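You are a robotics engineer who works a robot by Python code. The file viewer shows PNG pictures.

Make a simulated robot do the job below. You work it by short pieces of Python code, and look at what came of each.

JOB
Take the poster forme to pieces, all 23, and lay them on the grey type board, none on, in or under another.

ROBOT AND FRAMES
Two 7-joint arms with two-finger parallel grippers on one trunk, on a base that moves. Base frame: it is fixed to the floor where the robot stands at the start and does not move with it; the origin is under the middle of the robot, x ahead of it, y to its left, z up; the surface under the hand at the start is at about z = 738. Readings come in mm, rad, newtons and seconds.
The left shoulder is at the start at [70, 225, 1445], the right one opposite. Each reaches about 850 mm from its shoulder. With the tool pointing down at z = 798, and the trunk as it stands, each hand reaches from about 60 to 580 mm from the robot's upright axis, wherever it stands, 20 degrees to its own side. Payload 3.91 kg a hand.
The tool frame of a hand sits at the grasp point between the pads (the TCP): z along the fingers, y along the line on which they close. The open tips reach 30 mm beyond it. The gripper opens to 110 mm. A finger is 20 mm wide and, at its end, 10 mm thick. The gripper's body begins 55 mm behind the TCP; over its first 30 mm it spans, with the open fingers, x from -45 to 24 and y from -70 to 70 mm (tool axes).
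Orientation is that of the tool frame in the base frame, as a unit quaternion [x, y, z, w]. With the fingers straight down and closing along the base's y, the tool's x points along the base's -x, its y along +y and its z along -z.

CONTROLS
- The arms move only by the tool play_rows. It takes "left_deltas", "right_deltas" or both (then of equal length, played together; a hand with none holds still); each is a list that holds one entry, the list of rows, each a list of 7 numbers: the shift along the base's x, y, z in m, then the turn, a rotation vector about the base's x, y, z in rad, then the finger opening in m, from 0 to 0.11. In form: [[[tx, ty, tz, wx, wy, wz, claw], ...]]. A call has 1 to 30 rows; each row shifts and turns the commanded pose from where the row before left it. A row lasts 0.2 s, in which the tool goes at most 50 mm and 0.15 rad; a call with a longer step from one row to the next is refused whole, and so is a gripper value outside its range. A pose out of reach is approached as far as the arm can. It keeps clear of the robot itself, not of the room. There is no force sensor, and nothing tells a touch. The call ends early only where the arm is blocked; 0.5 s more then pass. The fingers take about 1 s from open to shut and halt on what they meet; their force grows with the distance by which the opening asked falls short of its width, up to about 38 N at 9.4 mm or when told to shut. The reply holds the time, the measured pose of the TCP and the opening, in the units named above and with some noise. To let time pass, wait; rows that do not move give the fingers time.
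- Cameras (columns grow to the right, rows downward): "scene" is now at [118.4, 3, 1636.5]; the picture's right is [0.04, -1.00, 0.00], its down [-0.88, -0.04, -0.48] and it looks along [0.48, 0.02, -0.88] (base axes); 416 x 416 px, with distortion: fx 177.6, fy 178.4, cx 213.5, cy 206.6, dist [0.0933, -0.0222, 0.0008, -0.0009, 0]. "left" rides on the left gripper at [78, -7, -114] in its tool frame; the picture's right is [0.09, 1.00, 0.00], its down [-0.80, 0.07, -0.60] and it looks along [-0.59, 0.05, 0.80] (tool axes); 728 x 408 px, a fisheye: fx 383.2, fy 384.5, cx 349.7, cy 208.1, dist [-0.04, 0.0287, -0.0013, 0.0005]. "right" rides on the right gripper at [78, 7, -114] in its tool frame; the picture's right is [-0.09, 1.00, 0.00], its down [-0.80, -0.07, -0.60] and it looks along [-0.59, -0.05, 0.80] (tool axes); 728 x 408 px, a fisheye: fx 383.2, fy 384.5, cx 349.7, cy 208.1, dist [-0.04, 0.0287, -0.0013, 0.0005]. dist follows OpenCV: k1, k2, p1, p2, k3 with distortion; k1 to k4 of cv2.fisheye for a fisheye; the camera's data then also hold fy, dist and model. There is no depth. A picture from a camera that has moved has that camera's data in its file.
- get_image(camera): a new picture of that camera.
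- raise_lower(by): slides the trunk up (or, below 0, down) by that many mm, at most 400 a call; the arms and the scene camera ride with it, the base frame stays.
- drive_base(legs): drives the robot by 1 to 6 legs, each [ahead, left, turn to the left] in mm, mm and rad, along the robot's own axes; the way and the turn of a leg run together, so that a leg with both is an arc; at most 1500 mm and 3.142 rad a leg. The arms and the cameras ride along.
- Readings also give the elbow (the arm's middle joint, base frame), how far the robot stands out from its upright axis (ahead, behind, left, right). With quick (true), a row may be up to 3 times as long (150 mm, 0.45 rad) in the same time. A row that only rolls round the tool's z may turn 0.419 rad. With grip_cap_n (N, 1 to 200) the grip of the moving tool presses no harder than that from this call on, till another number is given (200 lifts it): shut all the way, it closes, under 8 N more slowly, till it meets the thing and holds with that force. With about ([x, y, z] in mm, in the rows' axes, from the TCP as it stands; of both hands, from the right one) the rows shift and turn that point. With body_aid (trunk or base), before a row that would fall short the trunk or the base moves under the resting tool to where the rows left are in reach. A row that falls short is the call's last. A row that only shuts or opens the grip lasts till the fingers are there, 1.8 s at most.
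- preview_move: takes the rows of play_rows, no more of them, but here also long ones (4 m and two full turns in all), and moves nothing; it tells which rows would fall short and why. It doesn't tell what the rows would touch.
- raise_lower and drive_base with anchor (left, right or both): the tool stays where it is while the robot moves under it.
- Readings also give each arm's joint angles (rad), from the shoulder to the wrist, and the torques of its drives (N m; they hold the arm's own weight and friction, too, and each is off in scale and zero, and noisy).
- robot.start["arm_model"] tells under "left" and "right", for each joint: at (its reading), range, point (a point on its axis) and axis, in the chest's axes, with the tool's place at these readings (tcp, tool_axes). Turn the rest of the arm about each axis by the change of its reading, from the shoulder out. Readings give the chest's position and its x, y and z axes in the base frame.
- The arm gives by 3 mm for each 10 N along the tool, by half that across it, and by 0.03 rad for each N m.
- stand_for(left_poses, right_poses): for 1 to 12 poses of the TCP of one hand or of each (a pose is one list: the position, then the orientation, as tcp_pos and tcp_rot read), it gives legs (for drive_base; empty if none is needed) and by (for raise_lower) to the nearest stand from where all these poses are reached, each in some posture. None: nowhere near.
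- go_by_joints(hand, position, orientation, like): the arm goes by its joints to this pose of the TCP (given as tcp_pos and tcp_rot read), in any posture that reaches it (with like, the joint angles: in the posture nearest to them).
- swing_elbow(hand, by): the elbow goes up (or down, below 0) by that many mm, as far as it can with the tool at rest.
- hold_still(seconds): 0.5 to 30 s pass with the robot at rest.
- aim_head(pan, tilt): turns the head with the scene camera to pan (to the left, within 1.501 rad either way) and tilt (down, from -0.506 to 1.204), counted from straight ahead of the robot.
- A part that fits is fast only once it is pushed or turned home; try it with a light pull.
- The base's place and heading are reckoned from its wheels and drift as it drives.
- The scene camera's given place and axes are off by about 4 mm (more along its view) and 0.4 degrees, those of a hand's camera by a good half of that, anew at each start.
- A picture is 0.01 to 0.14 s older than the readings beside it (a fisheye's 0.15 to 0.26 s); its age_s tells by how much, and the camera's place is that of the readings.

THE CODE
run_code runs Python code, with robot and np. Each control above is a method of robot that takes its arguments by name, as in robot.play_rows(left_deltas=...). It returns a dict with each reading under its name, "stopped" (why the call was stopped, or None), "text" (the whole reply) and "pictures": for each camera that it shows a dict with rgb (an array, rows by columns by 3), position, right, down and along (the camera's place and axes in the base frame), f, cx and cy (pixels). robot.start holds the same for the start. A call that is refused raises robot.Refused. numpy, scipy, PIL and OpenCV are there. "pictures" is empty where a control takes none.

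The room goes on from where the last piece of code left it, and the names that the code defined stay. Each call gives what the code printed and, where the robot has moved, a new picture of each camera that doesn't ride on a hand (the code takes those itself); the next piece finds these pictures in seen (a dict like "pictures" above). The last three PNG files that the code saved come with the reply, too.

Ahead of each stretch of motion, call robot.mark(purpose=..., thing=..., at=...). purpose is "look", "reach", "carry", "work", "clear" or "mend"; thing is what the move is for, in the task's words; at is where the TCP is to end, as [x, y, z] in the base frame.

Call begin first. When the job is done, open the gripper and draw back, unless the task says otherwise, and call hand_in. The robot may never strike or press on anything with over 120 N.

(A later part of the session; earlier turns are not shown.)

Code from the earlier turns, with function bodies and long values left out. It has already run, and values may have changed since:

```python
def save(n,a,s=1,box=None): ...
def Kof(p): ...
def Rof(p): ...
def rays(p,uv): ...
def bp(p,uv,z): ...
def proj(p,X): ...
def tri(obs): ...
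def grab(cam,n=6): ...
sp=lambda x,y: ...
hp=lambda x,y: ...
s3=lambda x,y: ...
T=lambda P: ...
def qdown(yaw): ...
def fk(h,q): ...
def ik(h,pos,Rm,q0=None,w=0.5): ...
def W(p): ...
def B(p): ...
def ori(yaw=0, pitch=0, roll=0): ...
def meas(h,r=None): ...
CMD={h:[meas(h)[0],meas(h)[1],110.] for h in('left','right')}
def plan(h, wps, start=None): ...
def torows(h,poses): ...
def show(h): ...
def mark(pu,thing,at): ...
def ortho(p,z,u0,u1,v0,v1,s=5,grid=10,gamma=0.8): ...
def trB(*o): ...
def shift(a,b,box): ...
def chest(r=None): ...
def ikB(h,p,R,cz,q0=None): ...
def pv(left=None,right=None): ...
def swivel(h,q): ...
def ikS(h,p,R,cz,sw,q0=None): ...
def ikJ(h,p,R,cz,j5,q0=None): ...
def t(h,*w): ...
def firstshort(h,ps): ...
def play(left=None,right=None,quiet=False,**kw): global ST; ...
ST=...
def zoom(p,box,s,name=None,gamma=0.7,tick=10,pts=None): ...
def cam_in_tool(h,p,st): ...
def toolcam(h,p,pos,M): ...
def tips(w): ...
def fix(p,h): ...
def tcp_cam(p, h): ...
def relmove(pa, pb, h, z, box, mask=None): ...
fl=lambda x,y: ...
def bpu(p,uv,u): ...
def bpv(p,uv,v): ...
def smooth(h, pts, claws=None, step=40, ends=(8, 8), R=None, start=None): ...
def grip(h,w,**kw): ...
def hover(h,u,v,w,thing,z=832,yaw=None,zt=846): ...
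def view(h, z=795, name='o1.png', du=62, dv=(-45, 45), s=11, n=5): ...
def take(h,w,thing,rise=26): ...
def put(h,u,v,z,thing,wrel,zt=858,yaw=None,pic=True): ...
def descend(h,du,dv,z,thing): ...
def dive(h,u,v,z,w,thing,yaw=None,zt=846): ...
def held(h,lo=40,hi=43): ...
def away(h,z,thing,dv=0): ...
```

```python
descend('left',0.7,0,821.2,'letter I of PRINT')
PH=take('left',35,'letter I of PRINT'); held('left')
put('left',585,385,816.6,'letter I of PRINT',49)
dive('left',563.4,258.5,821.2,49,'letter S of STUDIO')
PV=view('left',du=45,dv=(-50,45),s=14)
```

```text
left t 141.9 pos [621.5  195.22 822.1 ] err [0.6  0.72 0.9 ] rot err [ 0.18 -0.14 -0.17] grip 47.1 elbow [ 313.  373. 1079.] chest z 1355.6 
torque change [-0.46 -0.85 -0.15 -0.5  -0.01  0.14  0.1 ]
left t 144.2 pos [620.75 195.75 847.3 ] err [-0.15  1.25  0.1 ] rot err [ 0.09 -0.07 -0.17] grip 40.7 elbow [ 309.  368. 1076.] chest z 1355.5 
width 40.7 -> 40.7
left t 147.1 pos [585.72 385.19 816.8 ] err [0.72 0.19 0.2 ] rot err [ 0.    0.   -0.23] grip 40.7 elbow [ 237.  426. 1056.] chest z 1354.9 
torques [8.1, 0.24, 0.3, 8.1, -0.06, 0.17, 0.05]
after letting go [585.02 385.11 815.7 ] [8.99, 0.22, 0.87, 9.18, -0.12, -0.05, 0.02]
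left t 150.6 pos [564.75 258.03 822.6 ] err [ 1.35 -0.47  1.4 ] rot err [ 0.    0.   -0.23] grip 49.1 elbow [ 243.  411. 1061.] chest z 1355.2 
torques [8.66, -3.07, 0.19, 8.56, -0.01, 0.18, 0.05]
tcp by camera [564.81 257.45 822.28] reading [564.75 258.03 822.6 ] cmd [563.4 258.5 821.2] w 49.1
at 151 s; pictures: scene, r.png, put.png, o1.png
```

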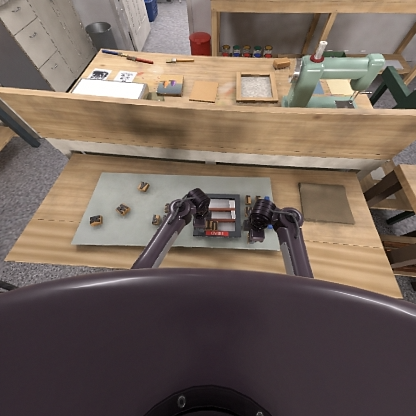

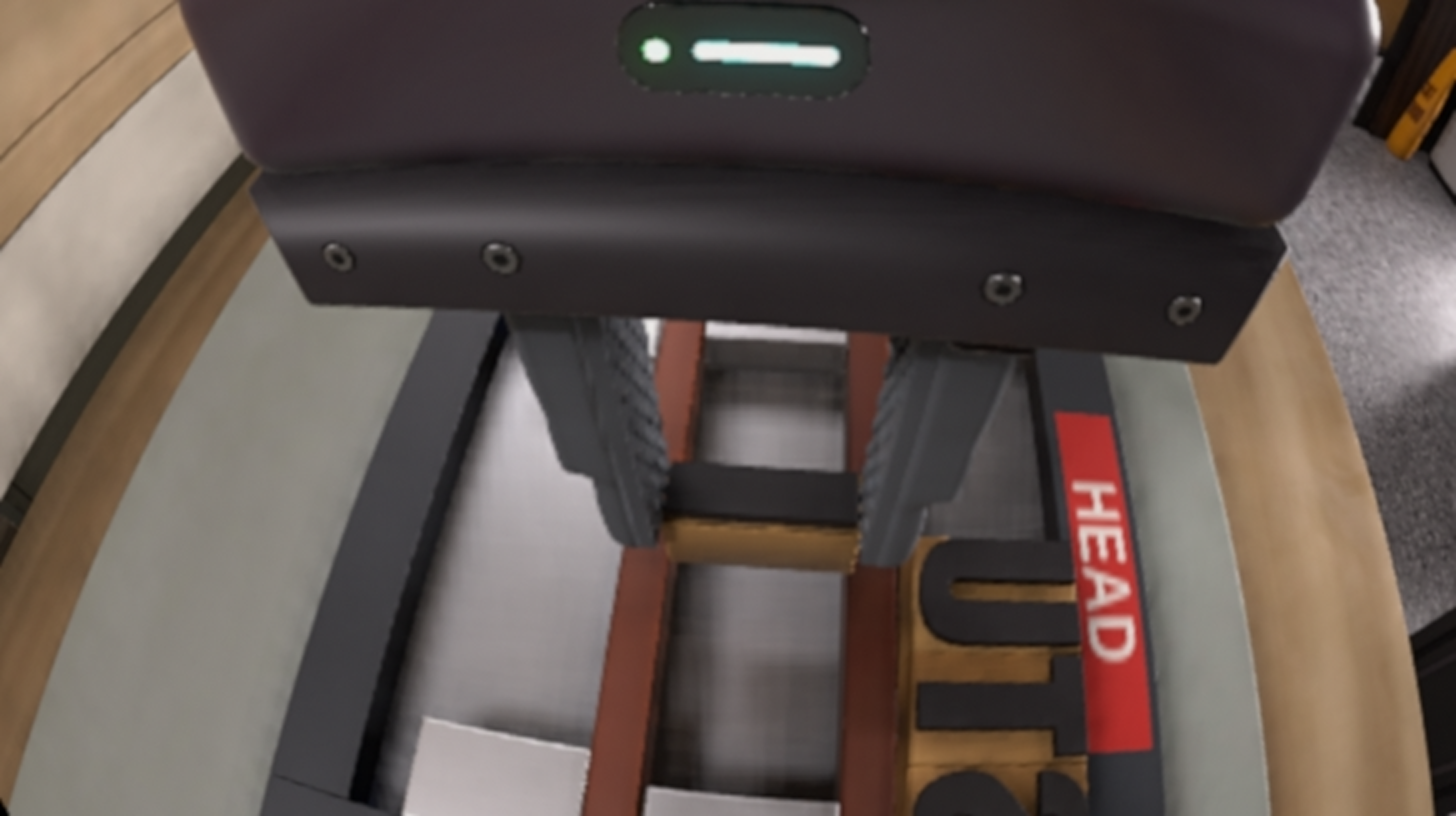

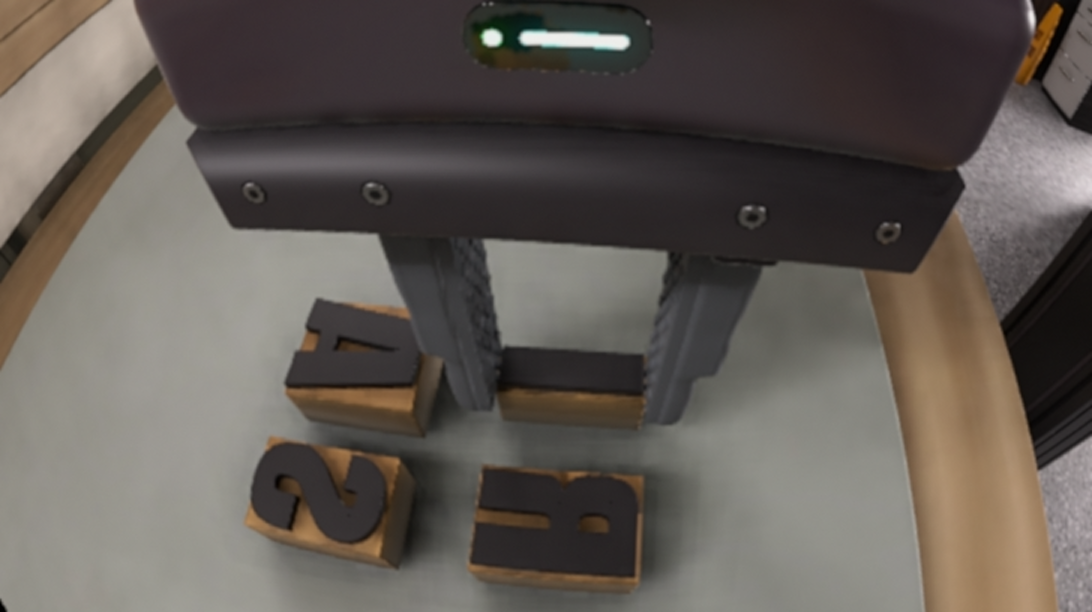

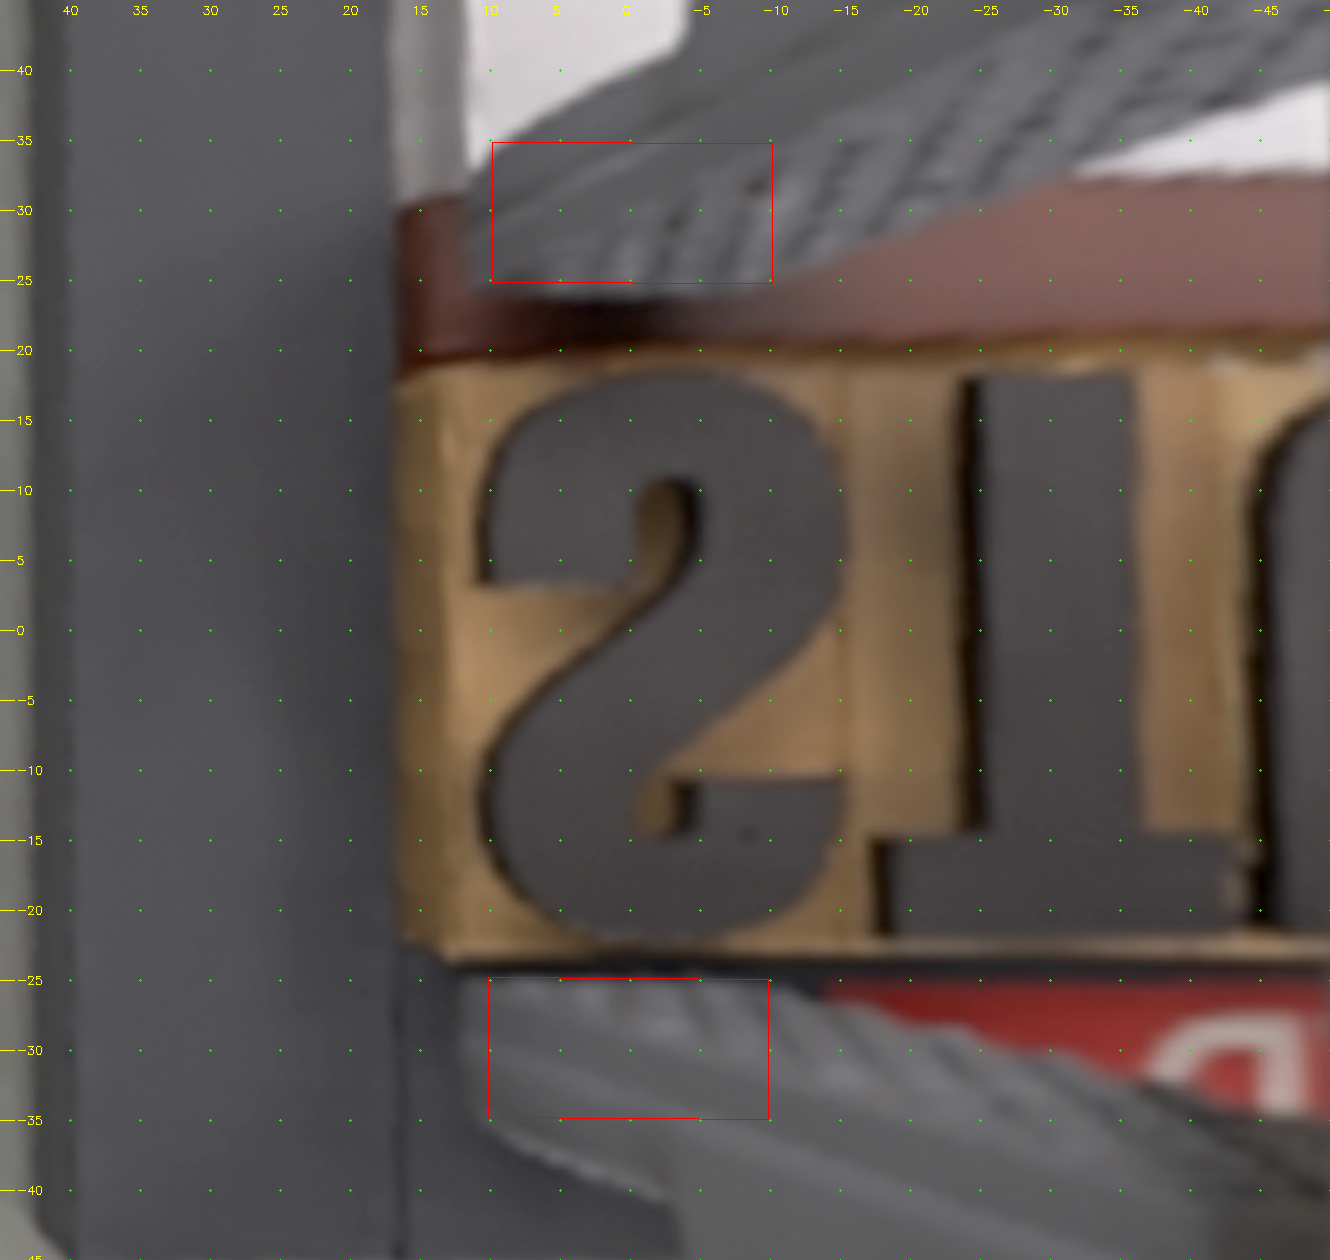

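```python
PH=take('left',35,'letter S of STUDIO'); held('left')
put('left',520,432,816.6,'letter S of STUDIO',49,pic=False)
dive('left',562.4,231.5,821.0,49,'letter T of STUDIO')
PH=take('left',35,'letter T of STUDIO'); held('left')
put('left',520,387,816.5,'letter T of STUDIO',49,pic=False)
dive('left',562.6,202,821.0,49,'letter U')
PH=take('left',35,'letter U'); held('left')
put('left',520,340,816.5,'letter U',49)
```

```text
left t 152.8 pos [564.54 258.9  846.9 ] err [ 1.14  0.4  -0.3 ] rot err [ 0.07  0.09 -0.07] grip 41.2 elbow [ 237.  403. 1055.] chest z 1355.2 
width 41.2 -> 41.2
left t 155.5 pos [520.71 433.07 817.3 ] err [0.71 1.07 0.7 ] rot err [ 0.07  0.09 -0.23] grip 41.2 elbow [ 172.  424. 1054.] chest z 1356.3 
torques [4.96, 1.57, 0.3, 8.87, -0.02, 0.09, 0.05]
after letting go [520.2 431.4 815.9] [5.71, 2.14, 0.49, 8.91, -0.02, -0.04, 0.05]
left t 159.2 pos [562.65 231.13 821.7 ] err [ 0.25 -0.37  0.7 ] rot err [ 0.    0.   -0.07] grip 48.9 elbow [ 251.  400. 1058.] chest z 1356.0 
torques [8.5, -4.07, -0.17, 7.91, -0.01, 0.43, 0.03]
left t 161.4 pos [563.21 229.73 846.4 ] err [ 0.81 -1.77 -0.6 ] rot err [ 0.07  0.09 -0.23] grip 41.2 elbow [ 247.  396. 1057.] chest z 1355.9 
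width 41.2 -> 41.2
left t 164.0 pos [519.1  387.14 817.5 ] err [-0.9   0.14  1.  ] rot err [ 0.    0.   -0.23] grip 41.2 elbow [ 169.  428. 1057.] chest z 1355.0 
torques [5.9, 0.15, 0.99, 8.36, -0.05, 0.04, -0.01]
after letting go [518.59 386.29 815.8 ] [5.51, -0.11, 0.81, 9.06, -0.14, 0.01, -0.05]
left t 168.0 pos [562.24 201.16 822.3 ] err [-0.36 -0.84  1.3 ] rot err [ 0.09 -0.07 -0.07] grip 48.4 elbow [ 261.  393. 1060.] chest z 1356.4 
torques [7.7, -3.74, 0.7, 7.43, 0.03, 0.04, -0.01]
left t 170.6 pos [563.29 201.93 844.8 ] err [ 0.69 -0.07 -2.2 ] rot err [ 0.09 -0.07 -0.07] grip 41.0 elbow [ 257.  387. 1062.] chest z 1355.3 
width 41.0 -> 41.0
left t 173.2 pos [520.83 341.42 816.6 ] err [0.83 1.42 0.1 ] rot err [ 0.09 -0.07 -0.07] grip 41.0 elbow [ 180.  432. 1052.] chest z 1355.7 
torques [5.2, 0.0, 0.23, 7.72, 0.08, 0.15, 0.08]
after letting go [521.42 341.15 816.3 ] [5.59, -1.13, 0.87, 9.03, -0.14, -0.05, -0.03]
at 175 s; pictures: scene, r.png, put.png
```

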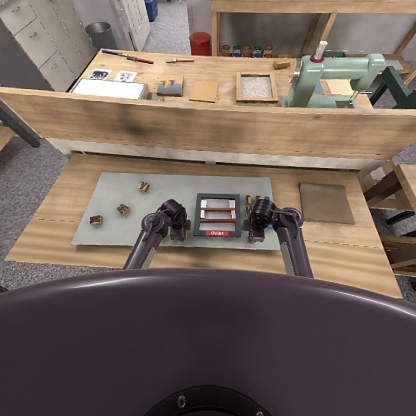

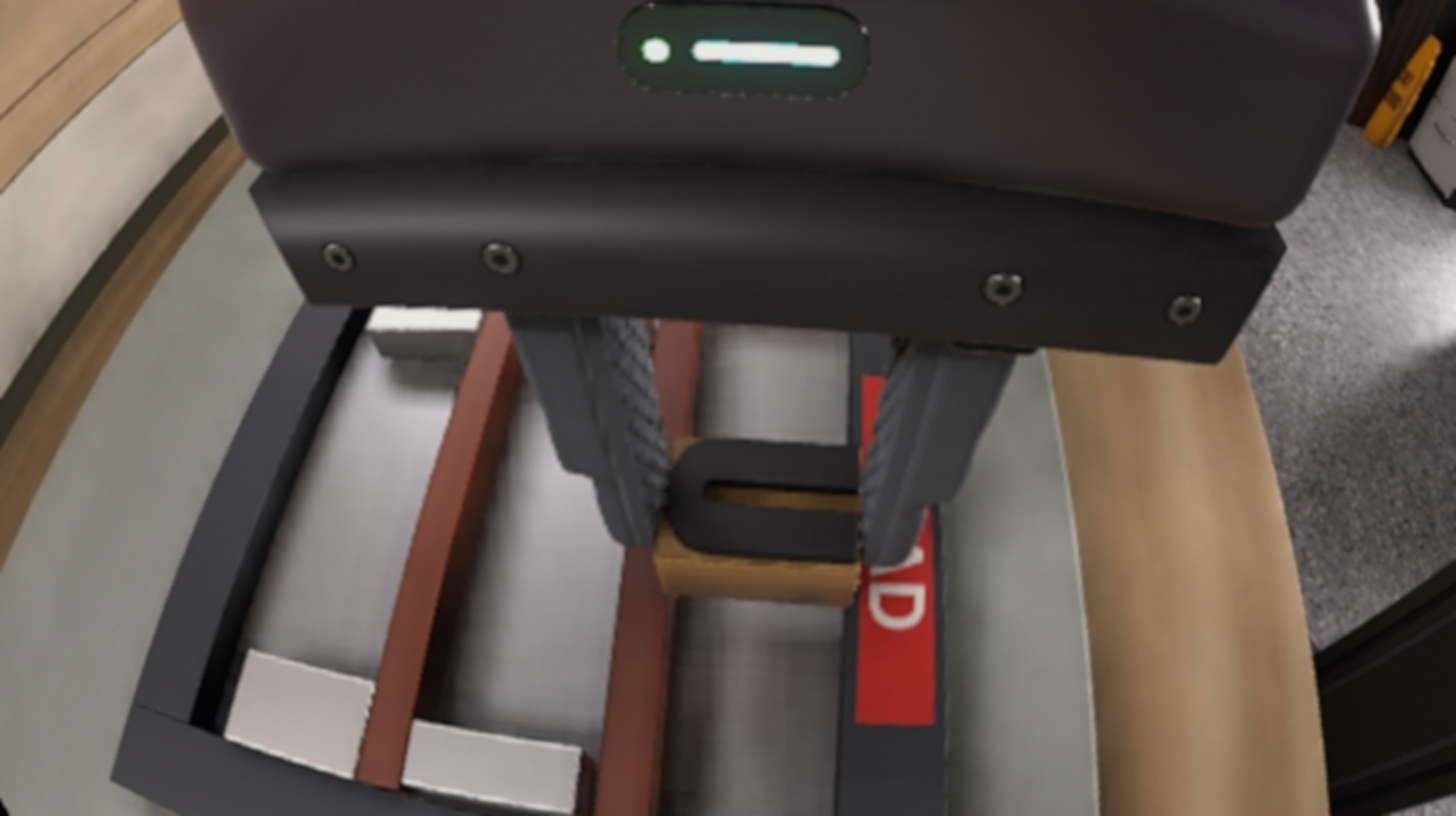

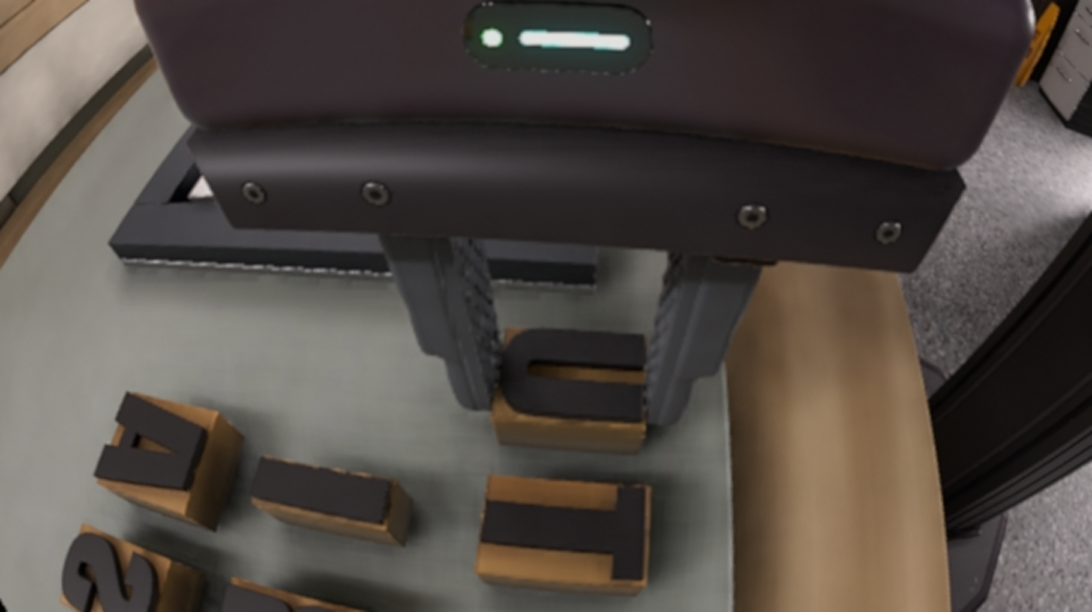

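```python
save('o1.png',ortho(fix(PH,'left'),791,530,730,95,300,6))
```

```text
at 175 s; pictures: o1.png
```

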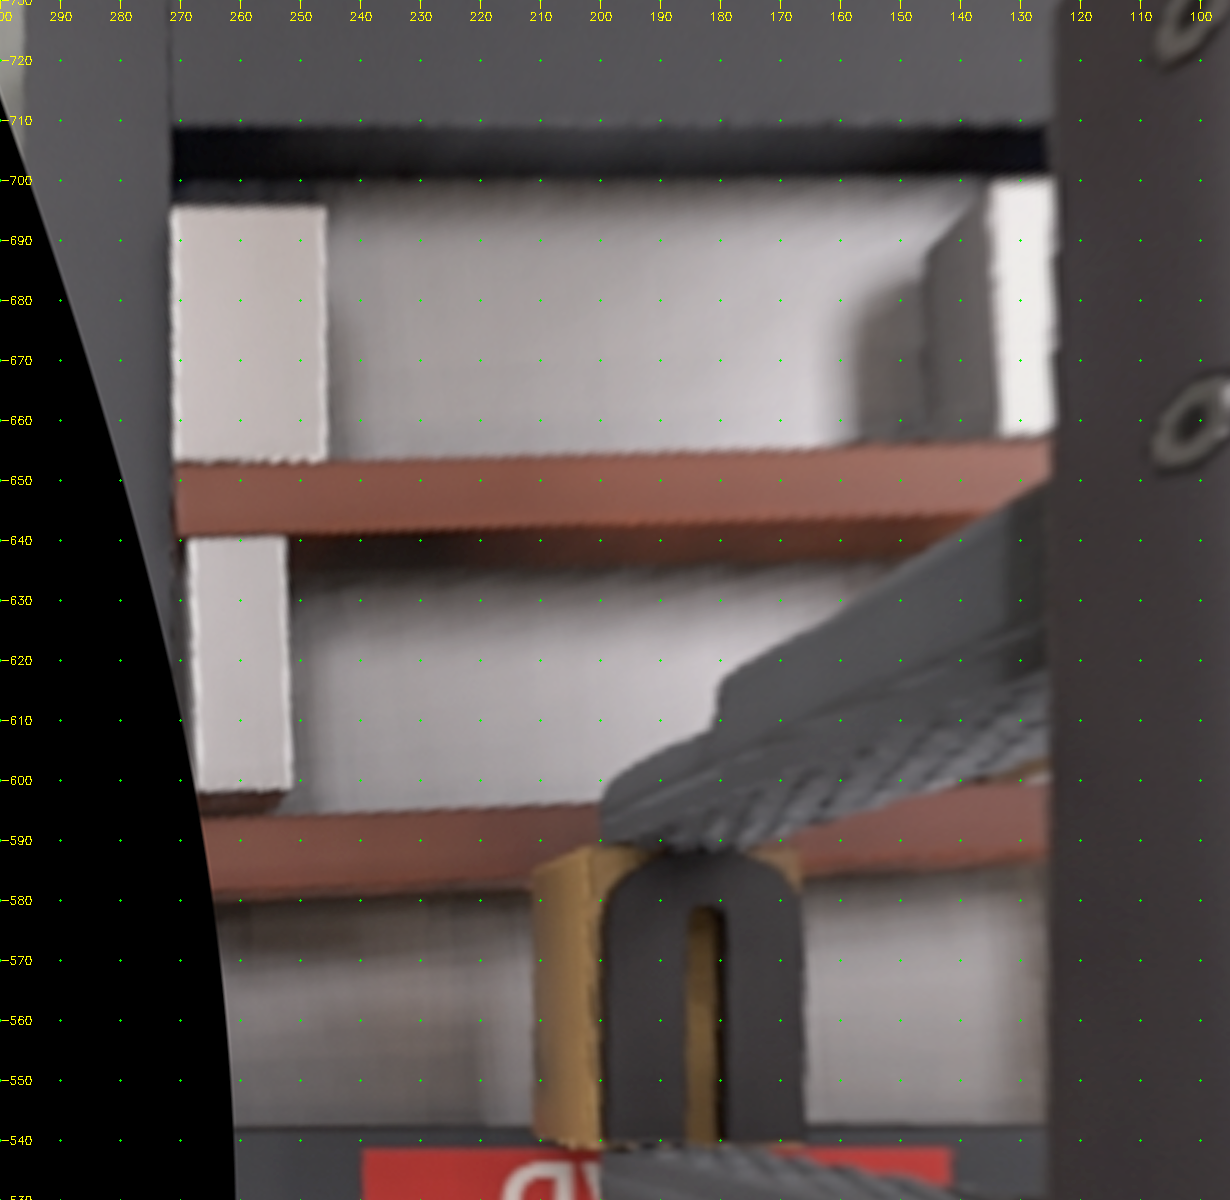

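```python
def dive2(h,u,v,z,w,thing,yaw,zt=846):
    p=CMD[h][0]; g=np.array([u,v,z],float); mark('reach',thing,g)
    ps=smooth(h,[(p[0],p[1],max(zt,p[2])),(u,v,zt),(u,v,z+8)],w,R=ori(yaw),ends=(9,7))
    ps+=plan(h,[(g+[0,0,2.5],None,None,6),(g,None,None,3)],start=ps[-1]); play(**{h:ps}); print('torques',ST[h+'_joint torques'])
    if meas(h)[0][2]-z>2.8: view(h,z=791); raise RuntimeError('touches something')
dive2('left',590.2,195,811,26,'first brown strip',-88)
PH=take('left',4,'first brown strip',rise=26)
```

```text
left t 177.9 pos [593.12 194.58 810.1 ] err [ 2.92 -0.42 -0.9 ] rot err [ 0.14  0.18 -0.19] grip 25.8 elbow [ 289.  381. 1070.] chest z 1355.4 
torques [9.8, -5.21, 0.38, 8.78, -0.05, -0.01, 0.04]
left t 180.2 pos [590.36 194.93 836.8 ] err [ 0.16 -0.07 -0.2 ] rot err [ 0.28  0.37 -0.28] grip 10.8 elbow [ 285.  378. 1066.] chest z 1355.4 
width 10.7 -> 10.8
at 180 s; pictures: scene, r.png
```

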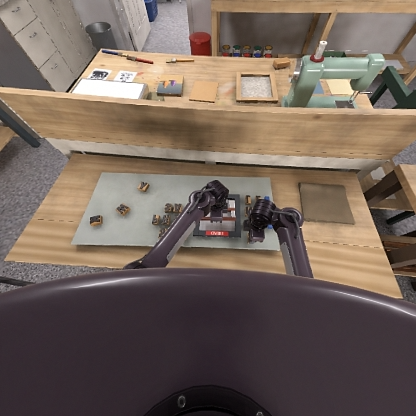

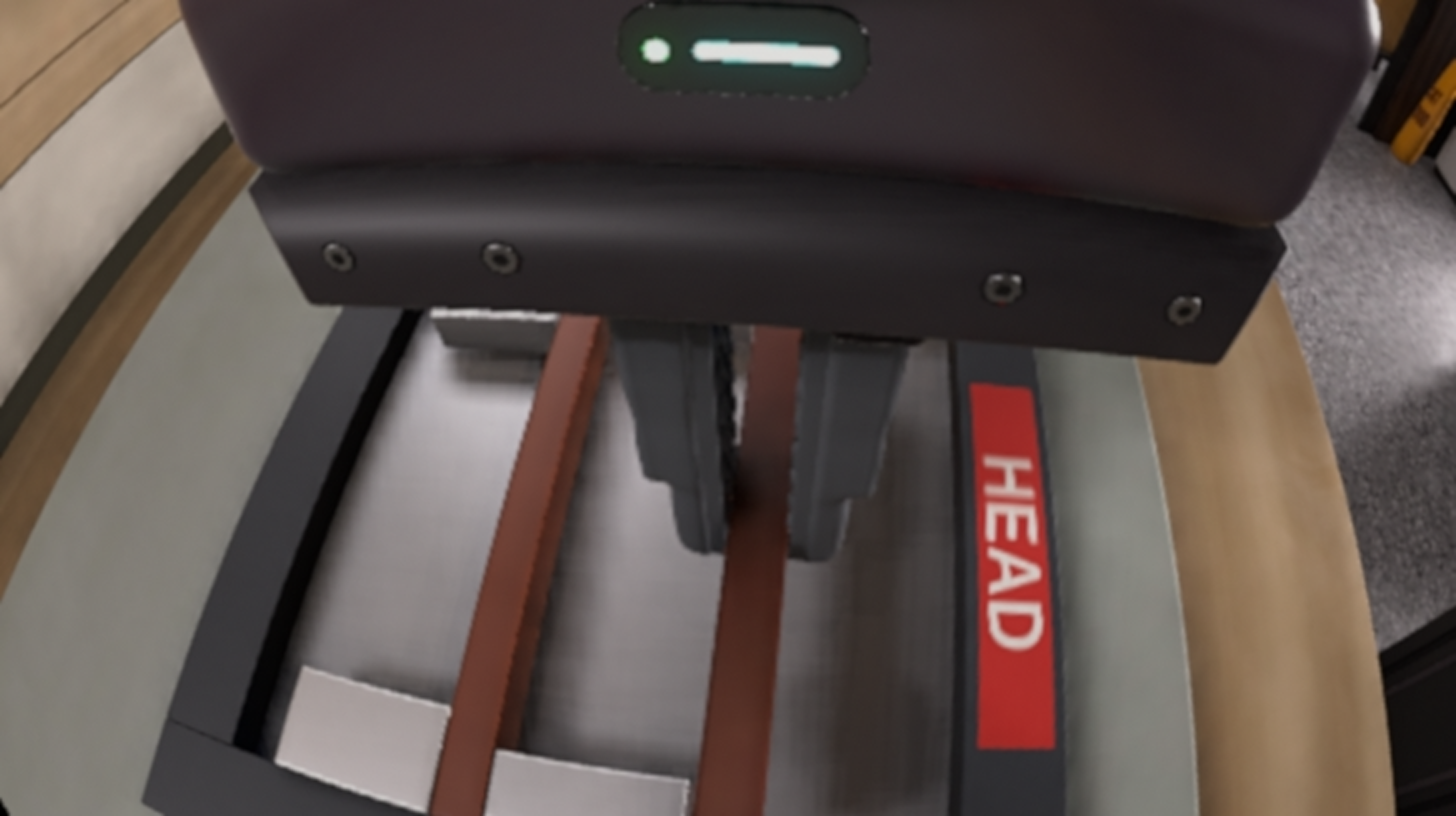

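```python
held('left',9,13)
put('left',735,412,806.8,'first brown strip',22,zt=848)
dive2('left',648.0,195,811,26,'second brown strip',-88.7)
PV=view('left',z=791,du=65,dv=(-75,85),s=8)
```

```text
left t 184.0 pos [735.41 413.06 806.9 ] err [0.41 1.06 0.1 ] rot err [0.   0.   0.09] grip 10.8 elbow [ 400.  435. 1129.] chest z 1355.2 
torques [15.88, 0.74, 1.5, 8.39, -0.14, -0.05, 0.04]
after letting go [735.87 413.28 806.5 ] [15.74, 0.77, 1.16, 8.22, -0.07, 0.03, 0.04]
left t 188.5 pos [647.5  194.65 809.4 ] err [-0.5  -0.35 -1.6 ] rot err [ 0.09 -0.07 -0.22] grip 26.1 elbow [ 341.  362. 1093.] chest z 1354.5 
torques [13.07, -5.4, 0.67, 8.55, -0.01, 0.09, -0.01]
tcp by camera [647.81 195.06 810.99] reading [647.5  194.65 809.4 ] cmd [648. 195. 811.] w 26.1
at 189 s; pictures: scene, put.png, o1.png
```

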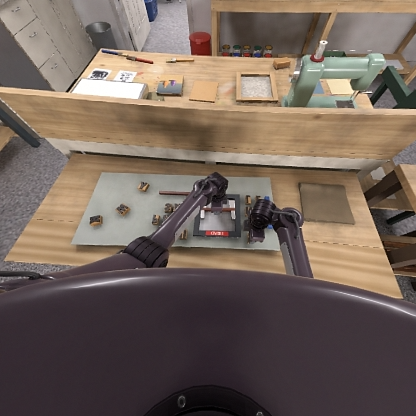

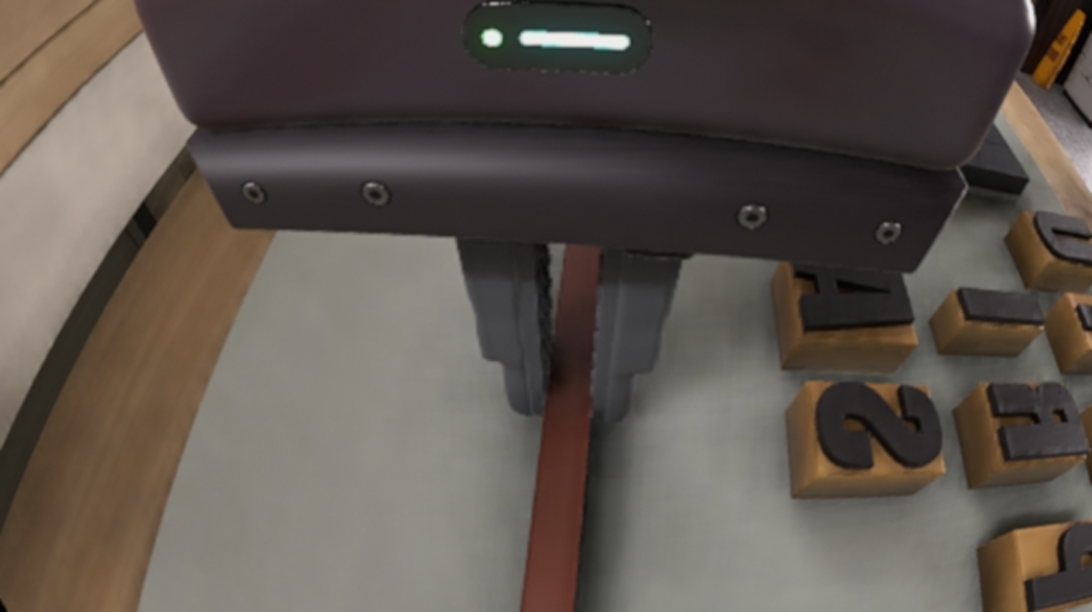

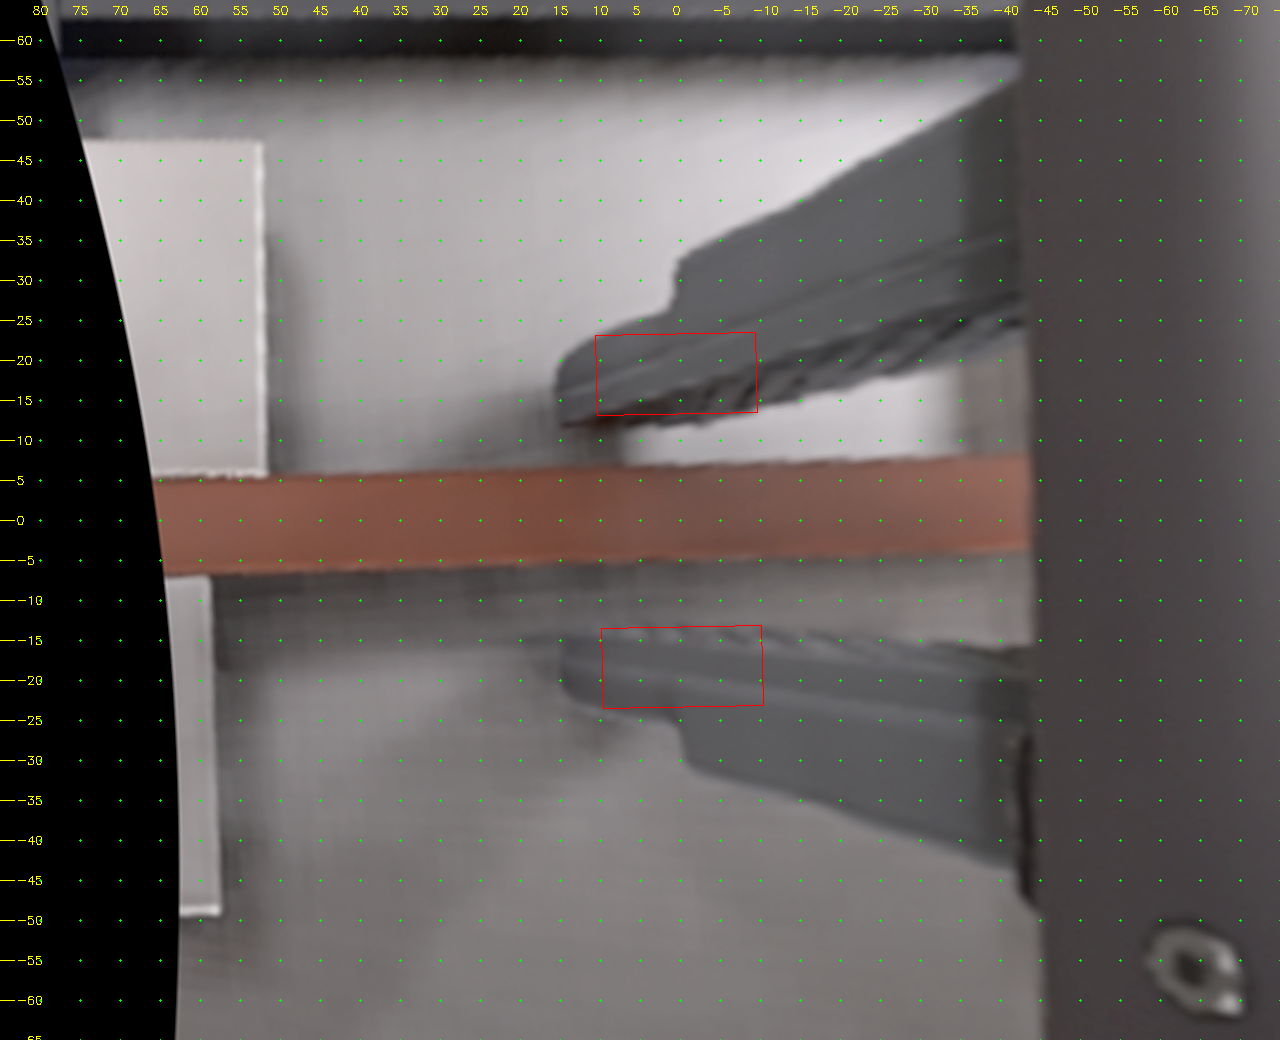

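```python
PH=take('left',4,'second brown strip',rise=26); held('left',9,13)
put('left',703,412,806.6,'second brown strip',20,zt=848)
hover('left',618.0,258,47,'narrow white space, left',z=825,yaw=-89.3)
PV=view('left',z=791,du=85,dv=(-35,45),s=8); save('o2.png',ortho(fix(PV,'left'),791,590,705,235,285,11,grid=5))
```

```text
left t 191.4 pos [649.61 195.69 836.4 ] err [ 1.61  0.69 -0.6 ] rot err [ 0.07  0.09 -0.22] grip 10.9 elbow [ 335.  364. 1090.] chest z 1354.5 
width 10.9 -> 10.9
left t 195.2 pos [703.71 412.94 805.6 ] err [ 0.71  0.94 -1.  ] rot err [ 0.    0.   -0.32] grip 10.9 elbow [ 364.  441. 1101.] chest z 1355.4 
torques [14.49, 0.61, 1.48, 9.05, -0.15, -0.03, 0.05]
after letting go [704.65 411.63 806.2 ] [14.11, 1.03, 1.15, 8.43, -0.04, 0.02, 0.02]
left t 198.6 pos [618.4  256.47 825.1 ] err [ 0.4  -1.53  0.1 ] rot err [0.12 0.34 0.04] grip 47.0 elbow [ 295.  393. 1068.] chest z 1354.0 
tcp by camera [618.14 256.07 825.33] reading [618.4  256.47 825.1 ] cmd [618. 258. 825.] w 47.0
at 199 s; pictures: scene, put.png, o1.png, o2.png
```

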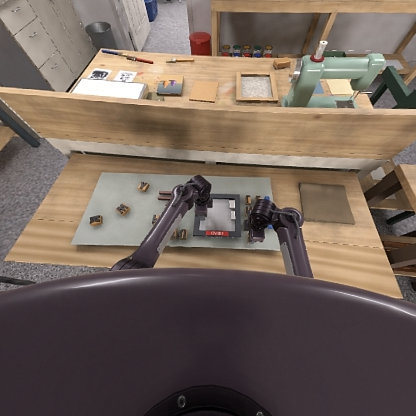

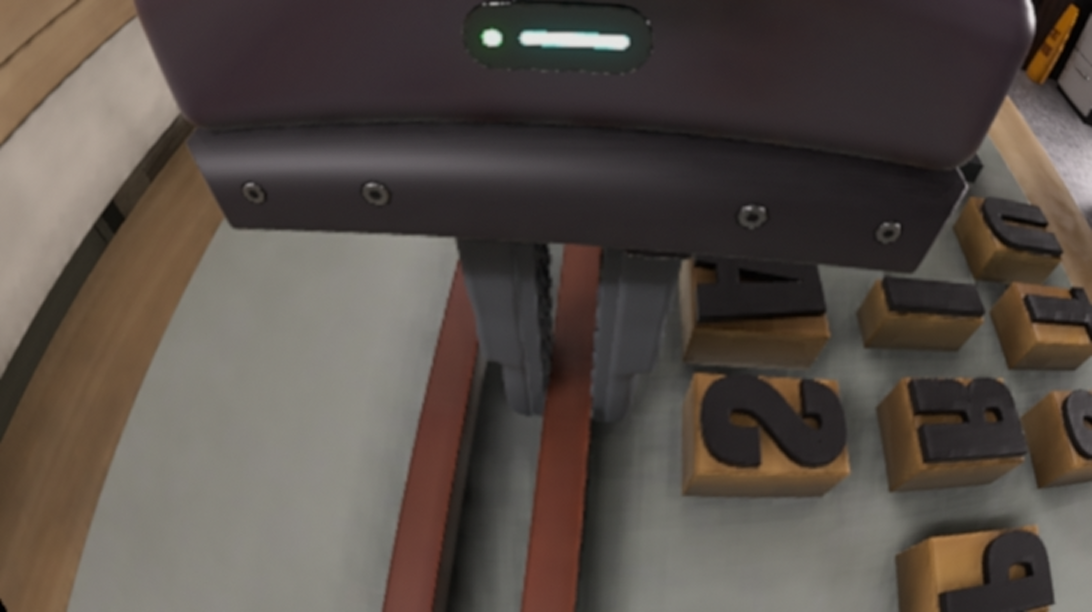

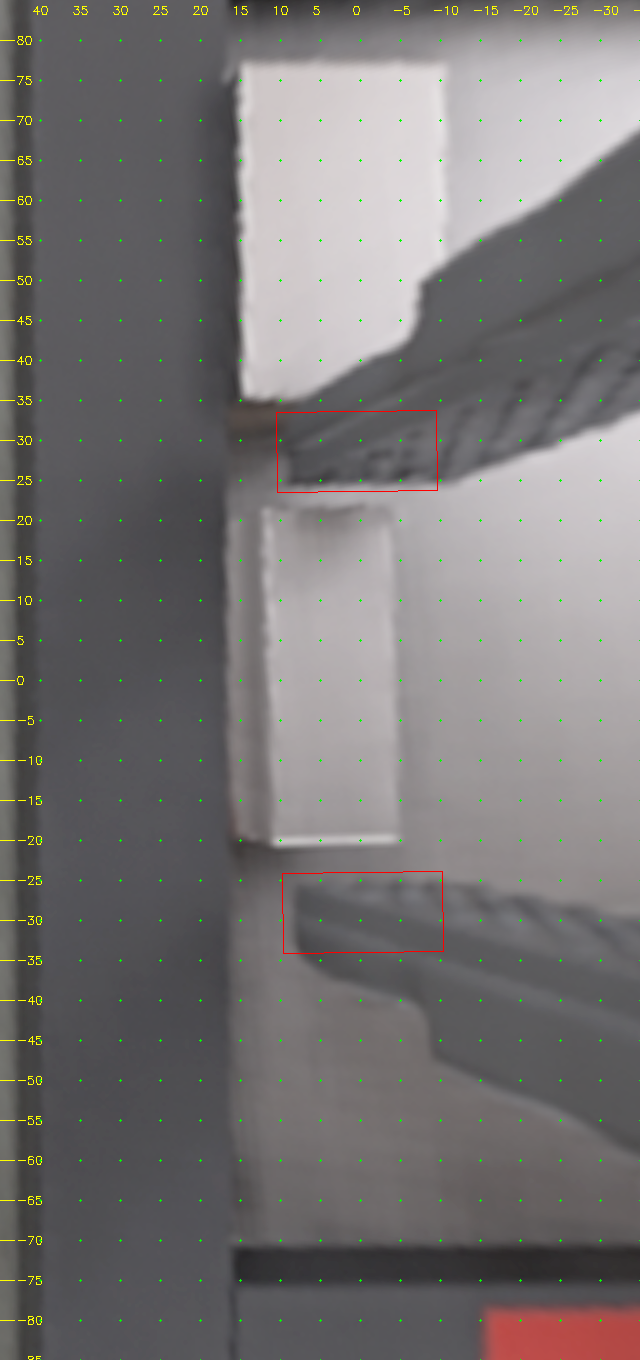

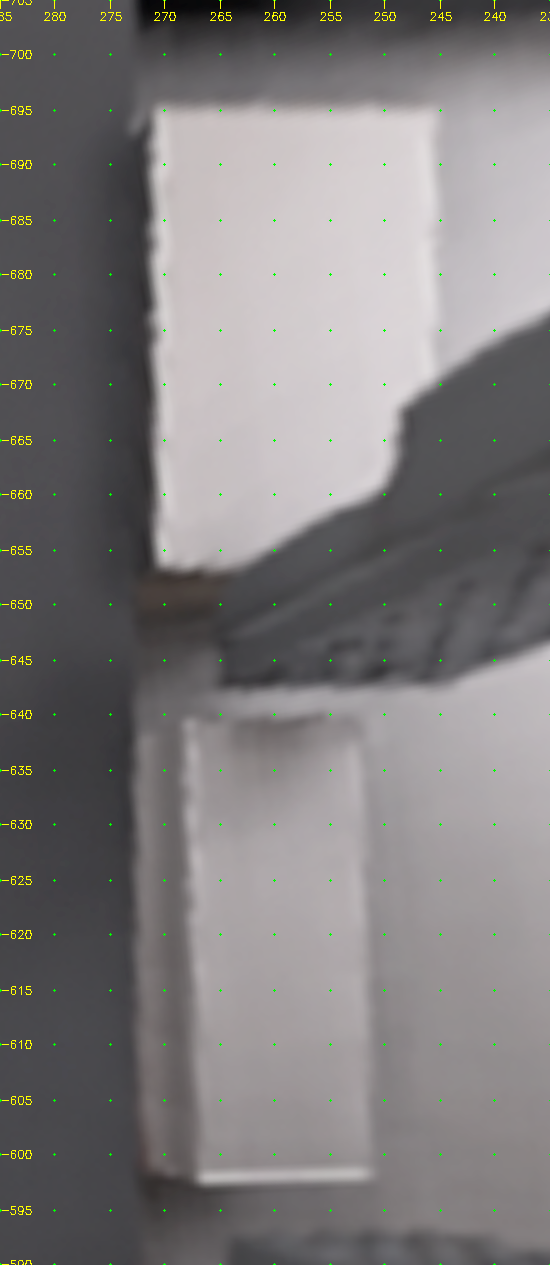

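```python
descend('left',-0.1,0,814,'narrow white space, left')
PH=take('left',35,'narrow white space, left'); held('left')
put('left',587,338,809.6,'narrow white space, left',48,zt=850)
dive2('left',673.8,257.5,814,48,'wide white space, left',-89.6)
PV=view('left',z=791,du=45,dv=(-35,45),s=12)
```

```text
left t 200.1 pos [618.26 257.46 813.4 ] err [ 0.36 -0.54 -0.6 ] rot err [0.12 0.34 0.04] grip 47.0 elbow [ 297.  397. 1069.] chest z 1354.0 
torque change [ 1.26  0.18 -0.05 -0.47  0.08  0.03 -0.02]
left t 202.7 pos [618.6  257.75 839.3 ] err [ 0.7  -0.25 -0.7 ] rot err [ 0.18 -0.14  0.13] grip 40.9 elbow [ 290.  395. 1069.] chest z 1354.0 
width 40.9 -> 40.9
left t 205.1 pos [588.42 337.64 808.1 ] err [ 1.42 -0.36 -1.5 ] rot err [0.07 0.09 0.18] grip 40.9 elbow [ 250.  426. 1058.] chest z 1354.0 
torques [9.37, -0.33, 0.67, 8.96, 0.0, 0.03, 0.07]
after letting go [588.2  338.93 808.8 ] [8.65, -1.3, 0.82, 8.85, -0.04, 0.04, 0.03]
left t 208.2 pos [675.2  256.31 813.1 ] err [ 1.4  -1.19 -0.9 ] rot err [0.16 0.02 0.18] grip 47.9 elbow [ 354.  390. 1094.] chest z 1354.0 
torques [13.31, -3.05, 1.02, 8.97, -0.03, 0.01, 0.03]
tcp by camera [675.88 255.46 813.07] reading [675.2  256.31 813.1 ] cmd [673.8 257.5 814. ] w 47.9
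at 208 s; pictures: scene, r.png, put.png, o1.png
```

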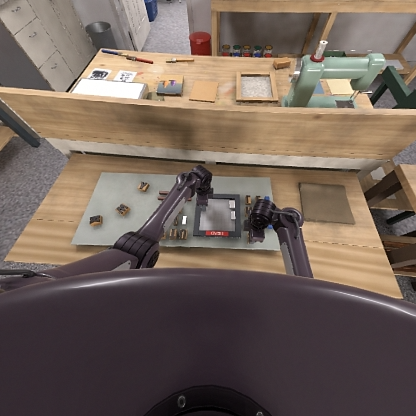

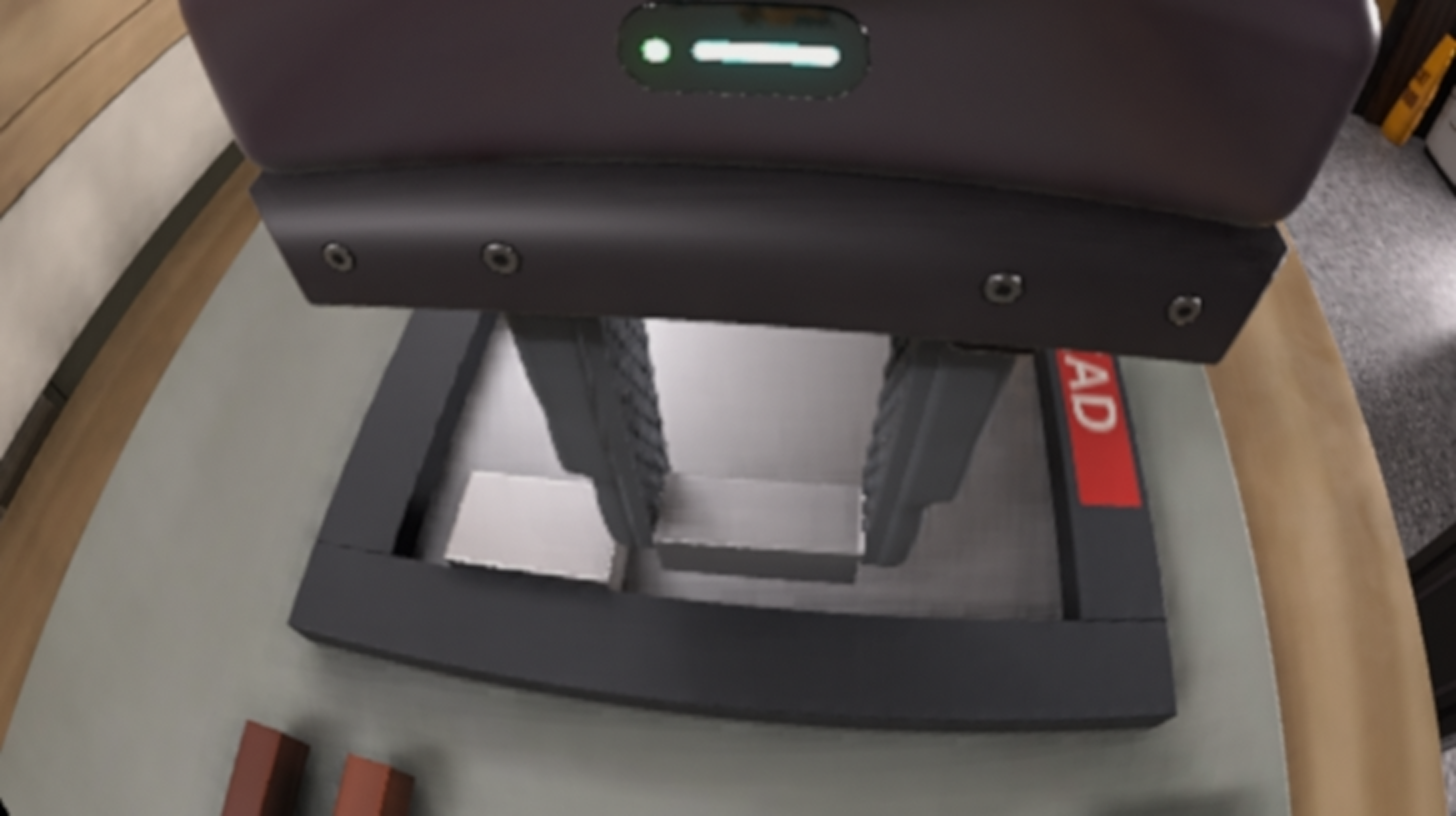

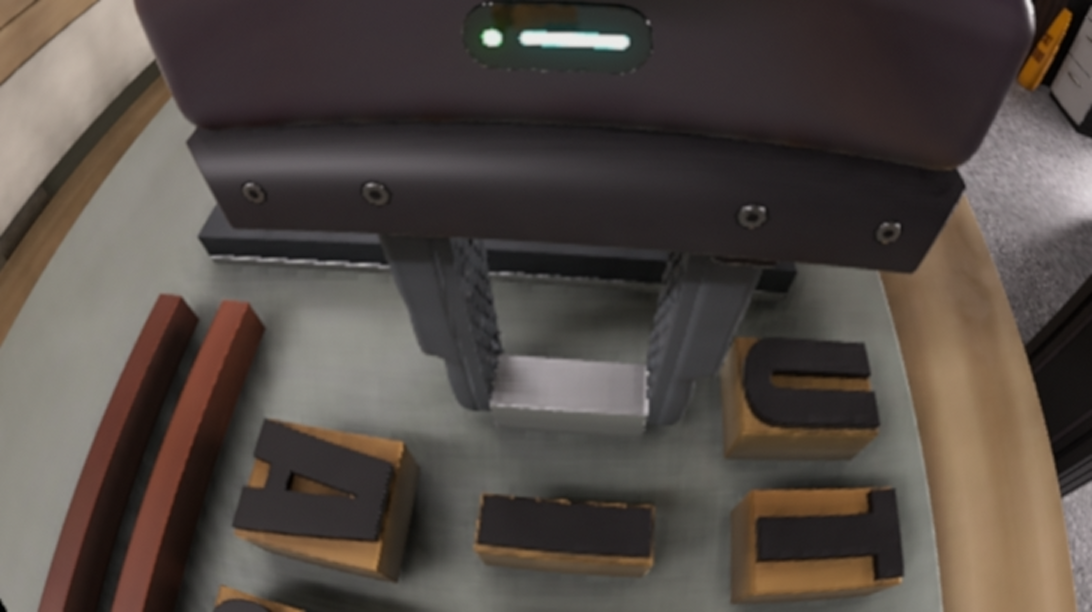

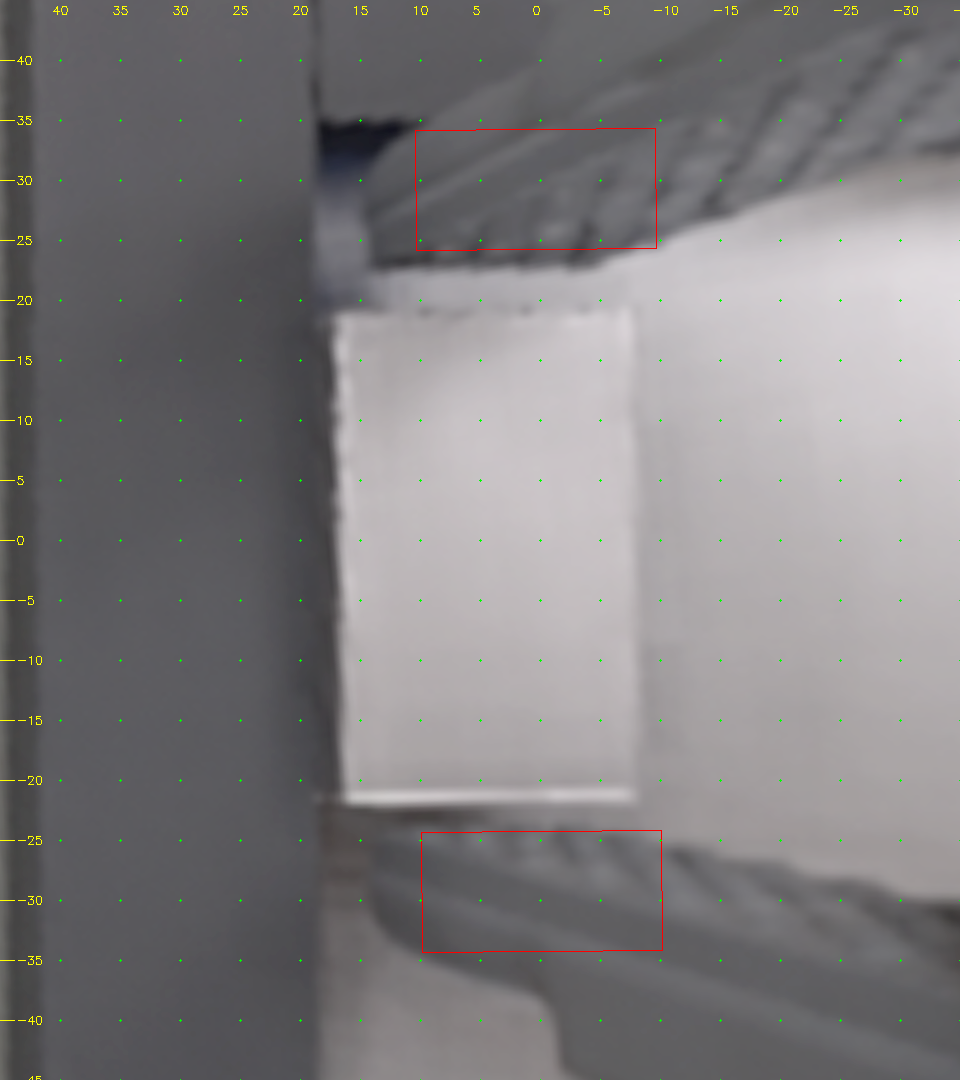

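```python
PH=take('left',35,'wide white space, left'); held('left')
put('left',650,329,809.6,'wide white space, left',48,zt=850)
p=CMD['left'][0]; g=np.array([620,440,950.]); mark('clear','wide white space, left',g)
play(left=smooth('left',[(p[0],p[1],860),g],110,ends=(10,12)))
LF=grab('left',6); save('l.png',LF['rgb'][::-1,::-1],2)
hover('right',621,120,47,'narrow white space, right',z=825,yaw=91,zt=850)
PV=view('right',z=791,du=85,dv=(-45,35),s=8); save('o2.png',ortho(fix(PV,'right'),791,590,705,95,145,11,grid=5))
```

```text
left t 210.6 pos [675.16 259.39 839.6 ] err [ 1.36  1.89 -0.4 ] rot err [0.23 0.11 0.18] grip 41.0 elbow [ 346.  386. 1094.] chest z 1354.0 
width 41.0 -> 41.0
left t 212.9 pos [650.44 328.88 809.3 ] err [ 0.44 -0.12 -0.3 ] rot err [0.16 0.02 0.09] grip 41.0 elbow [ 319.  419. 1078.] chest z 1354.0 
torques [12.49, -1.25, 1.34, 8.38, -0.04, -0.07, 0.03]
after letting go [650.66 328.84 809.5 ] [11.94, -1.72, 0.96, 8.98, -0.03, 0.01, 0.01]
left t 215.8 pos [620.63 440.6  949.1 ] err [ 0.63  0.6  -0.9 ] rot err [-0.05 -0.25  0.09] grip 110.1 elbow [ 284.  378. 1065.] chest z 1354.9 
right t 218.0 pos [621.31 122.34 823.7 ] err [ 0.31  2.34 -1.3 ] rot err [-0.25  0.05  0.24] grip 46.9 elbow [ 324.  -34. 1078.] chest z 1354.4 
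tcp by camera [620.98 123.18 824.03] reading [621.31 122.34 823.7 ] cmd [621. 120. 825.] w 46.9
at 218 s; pictures: scene, l.png, o1.png, o2.png
```

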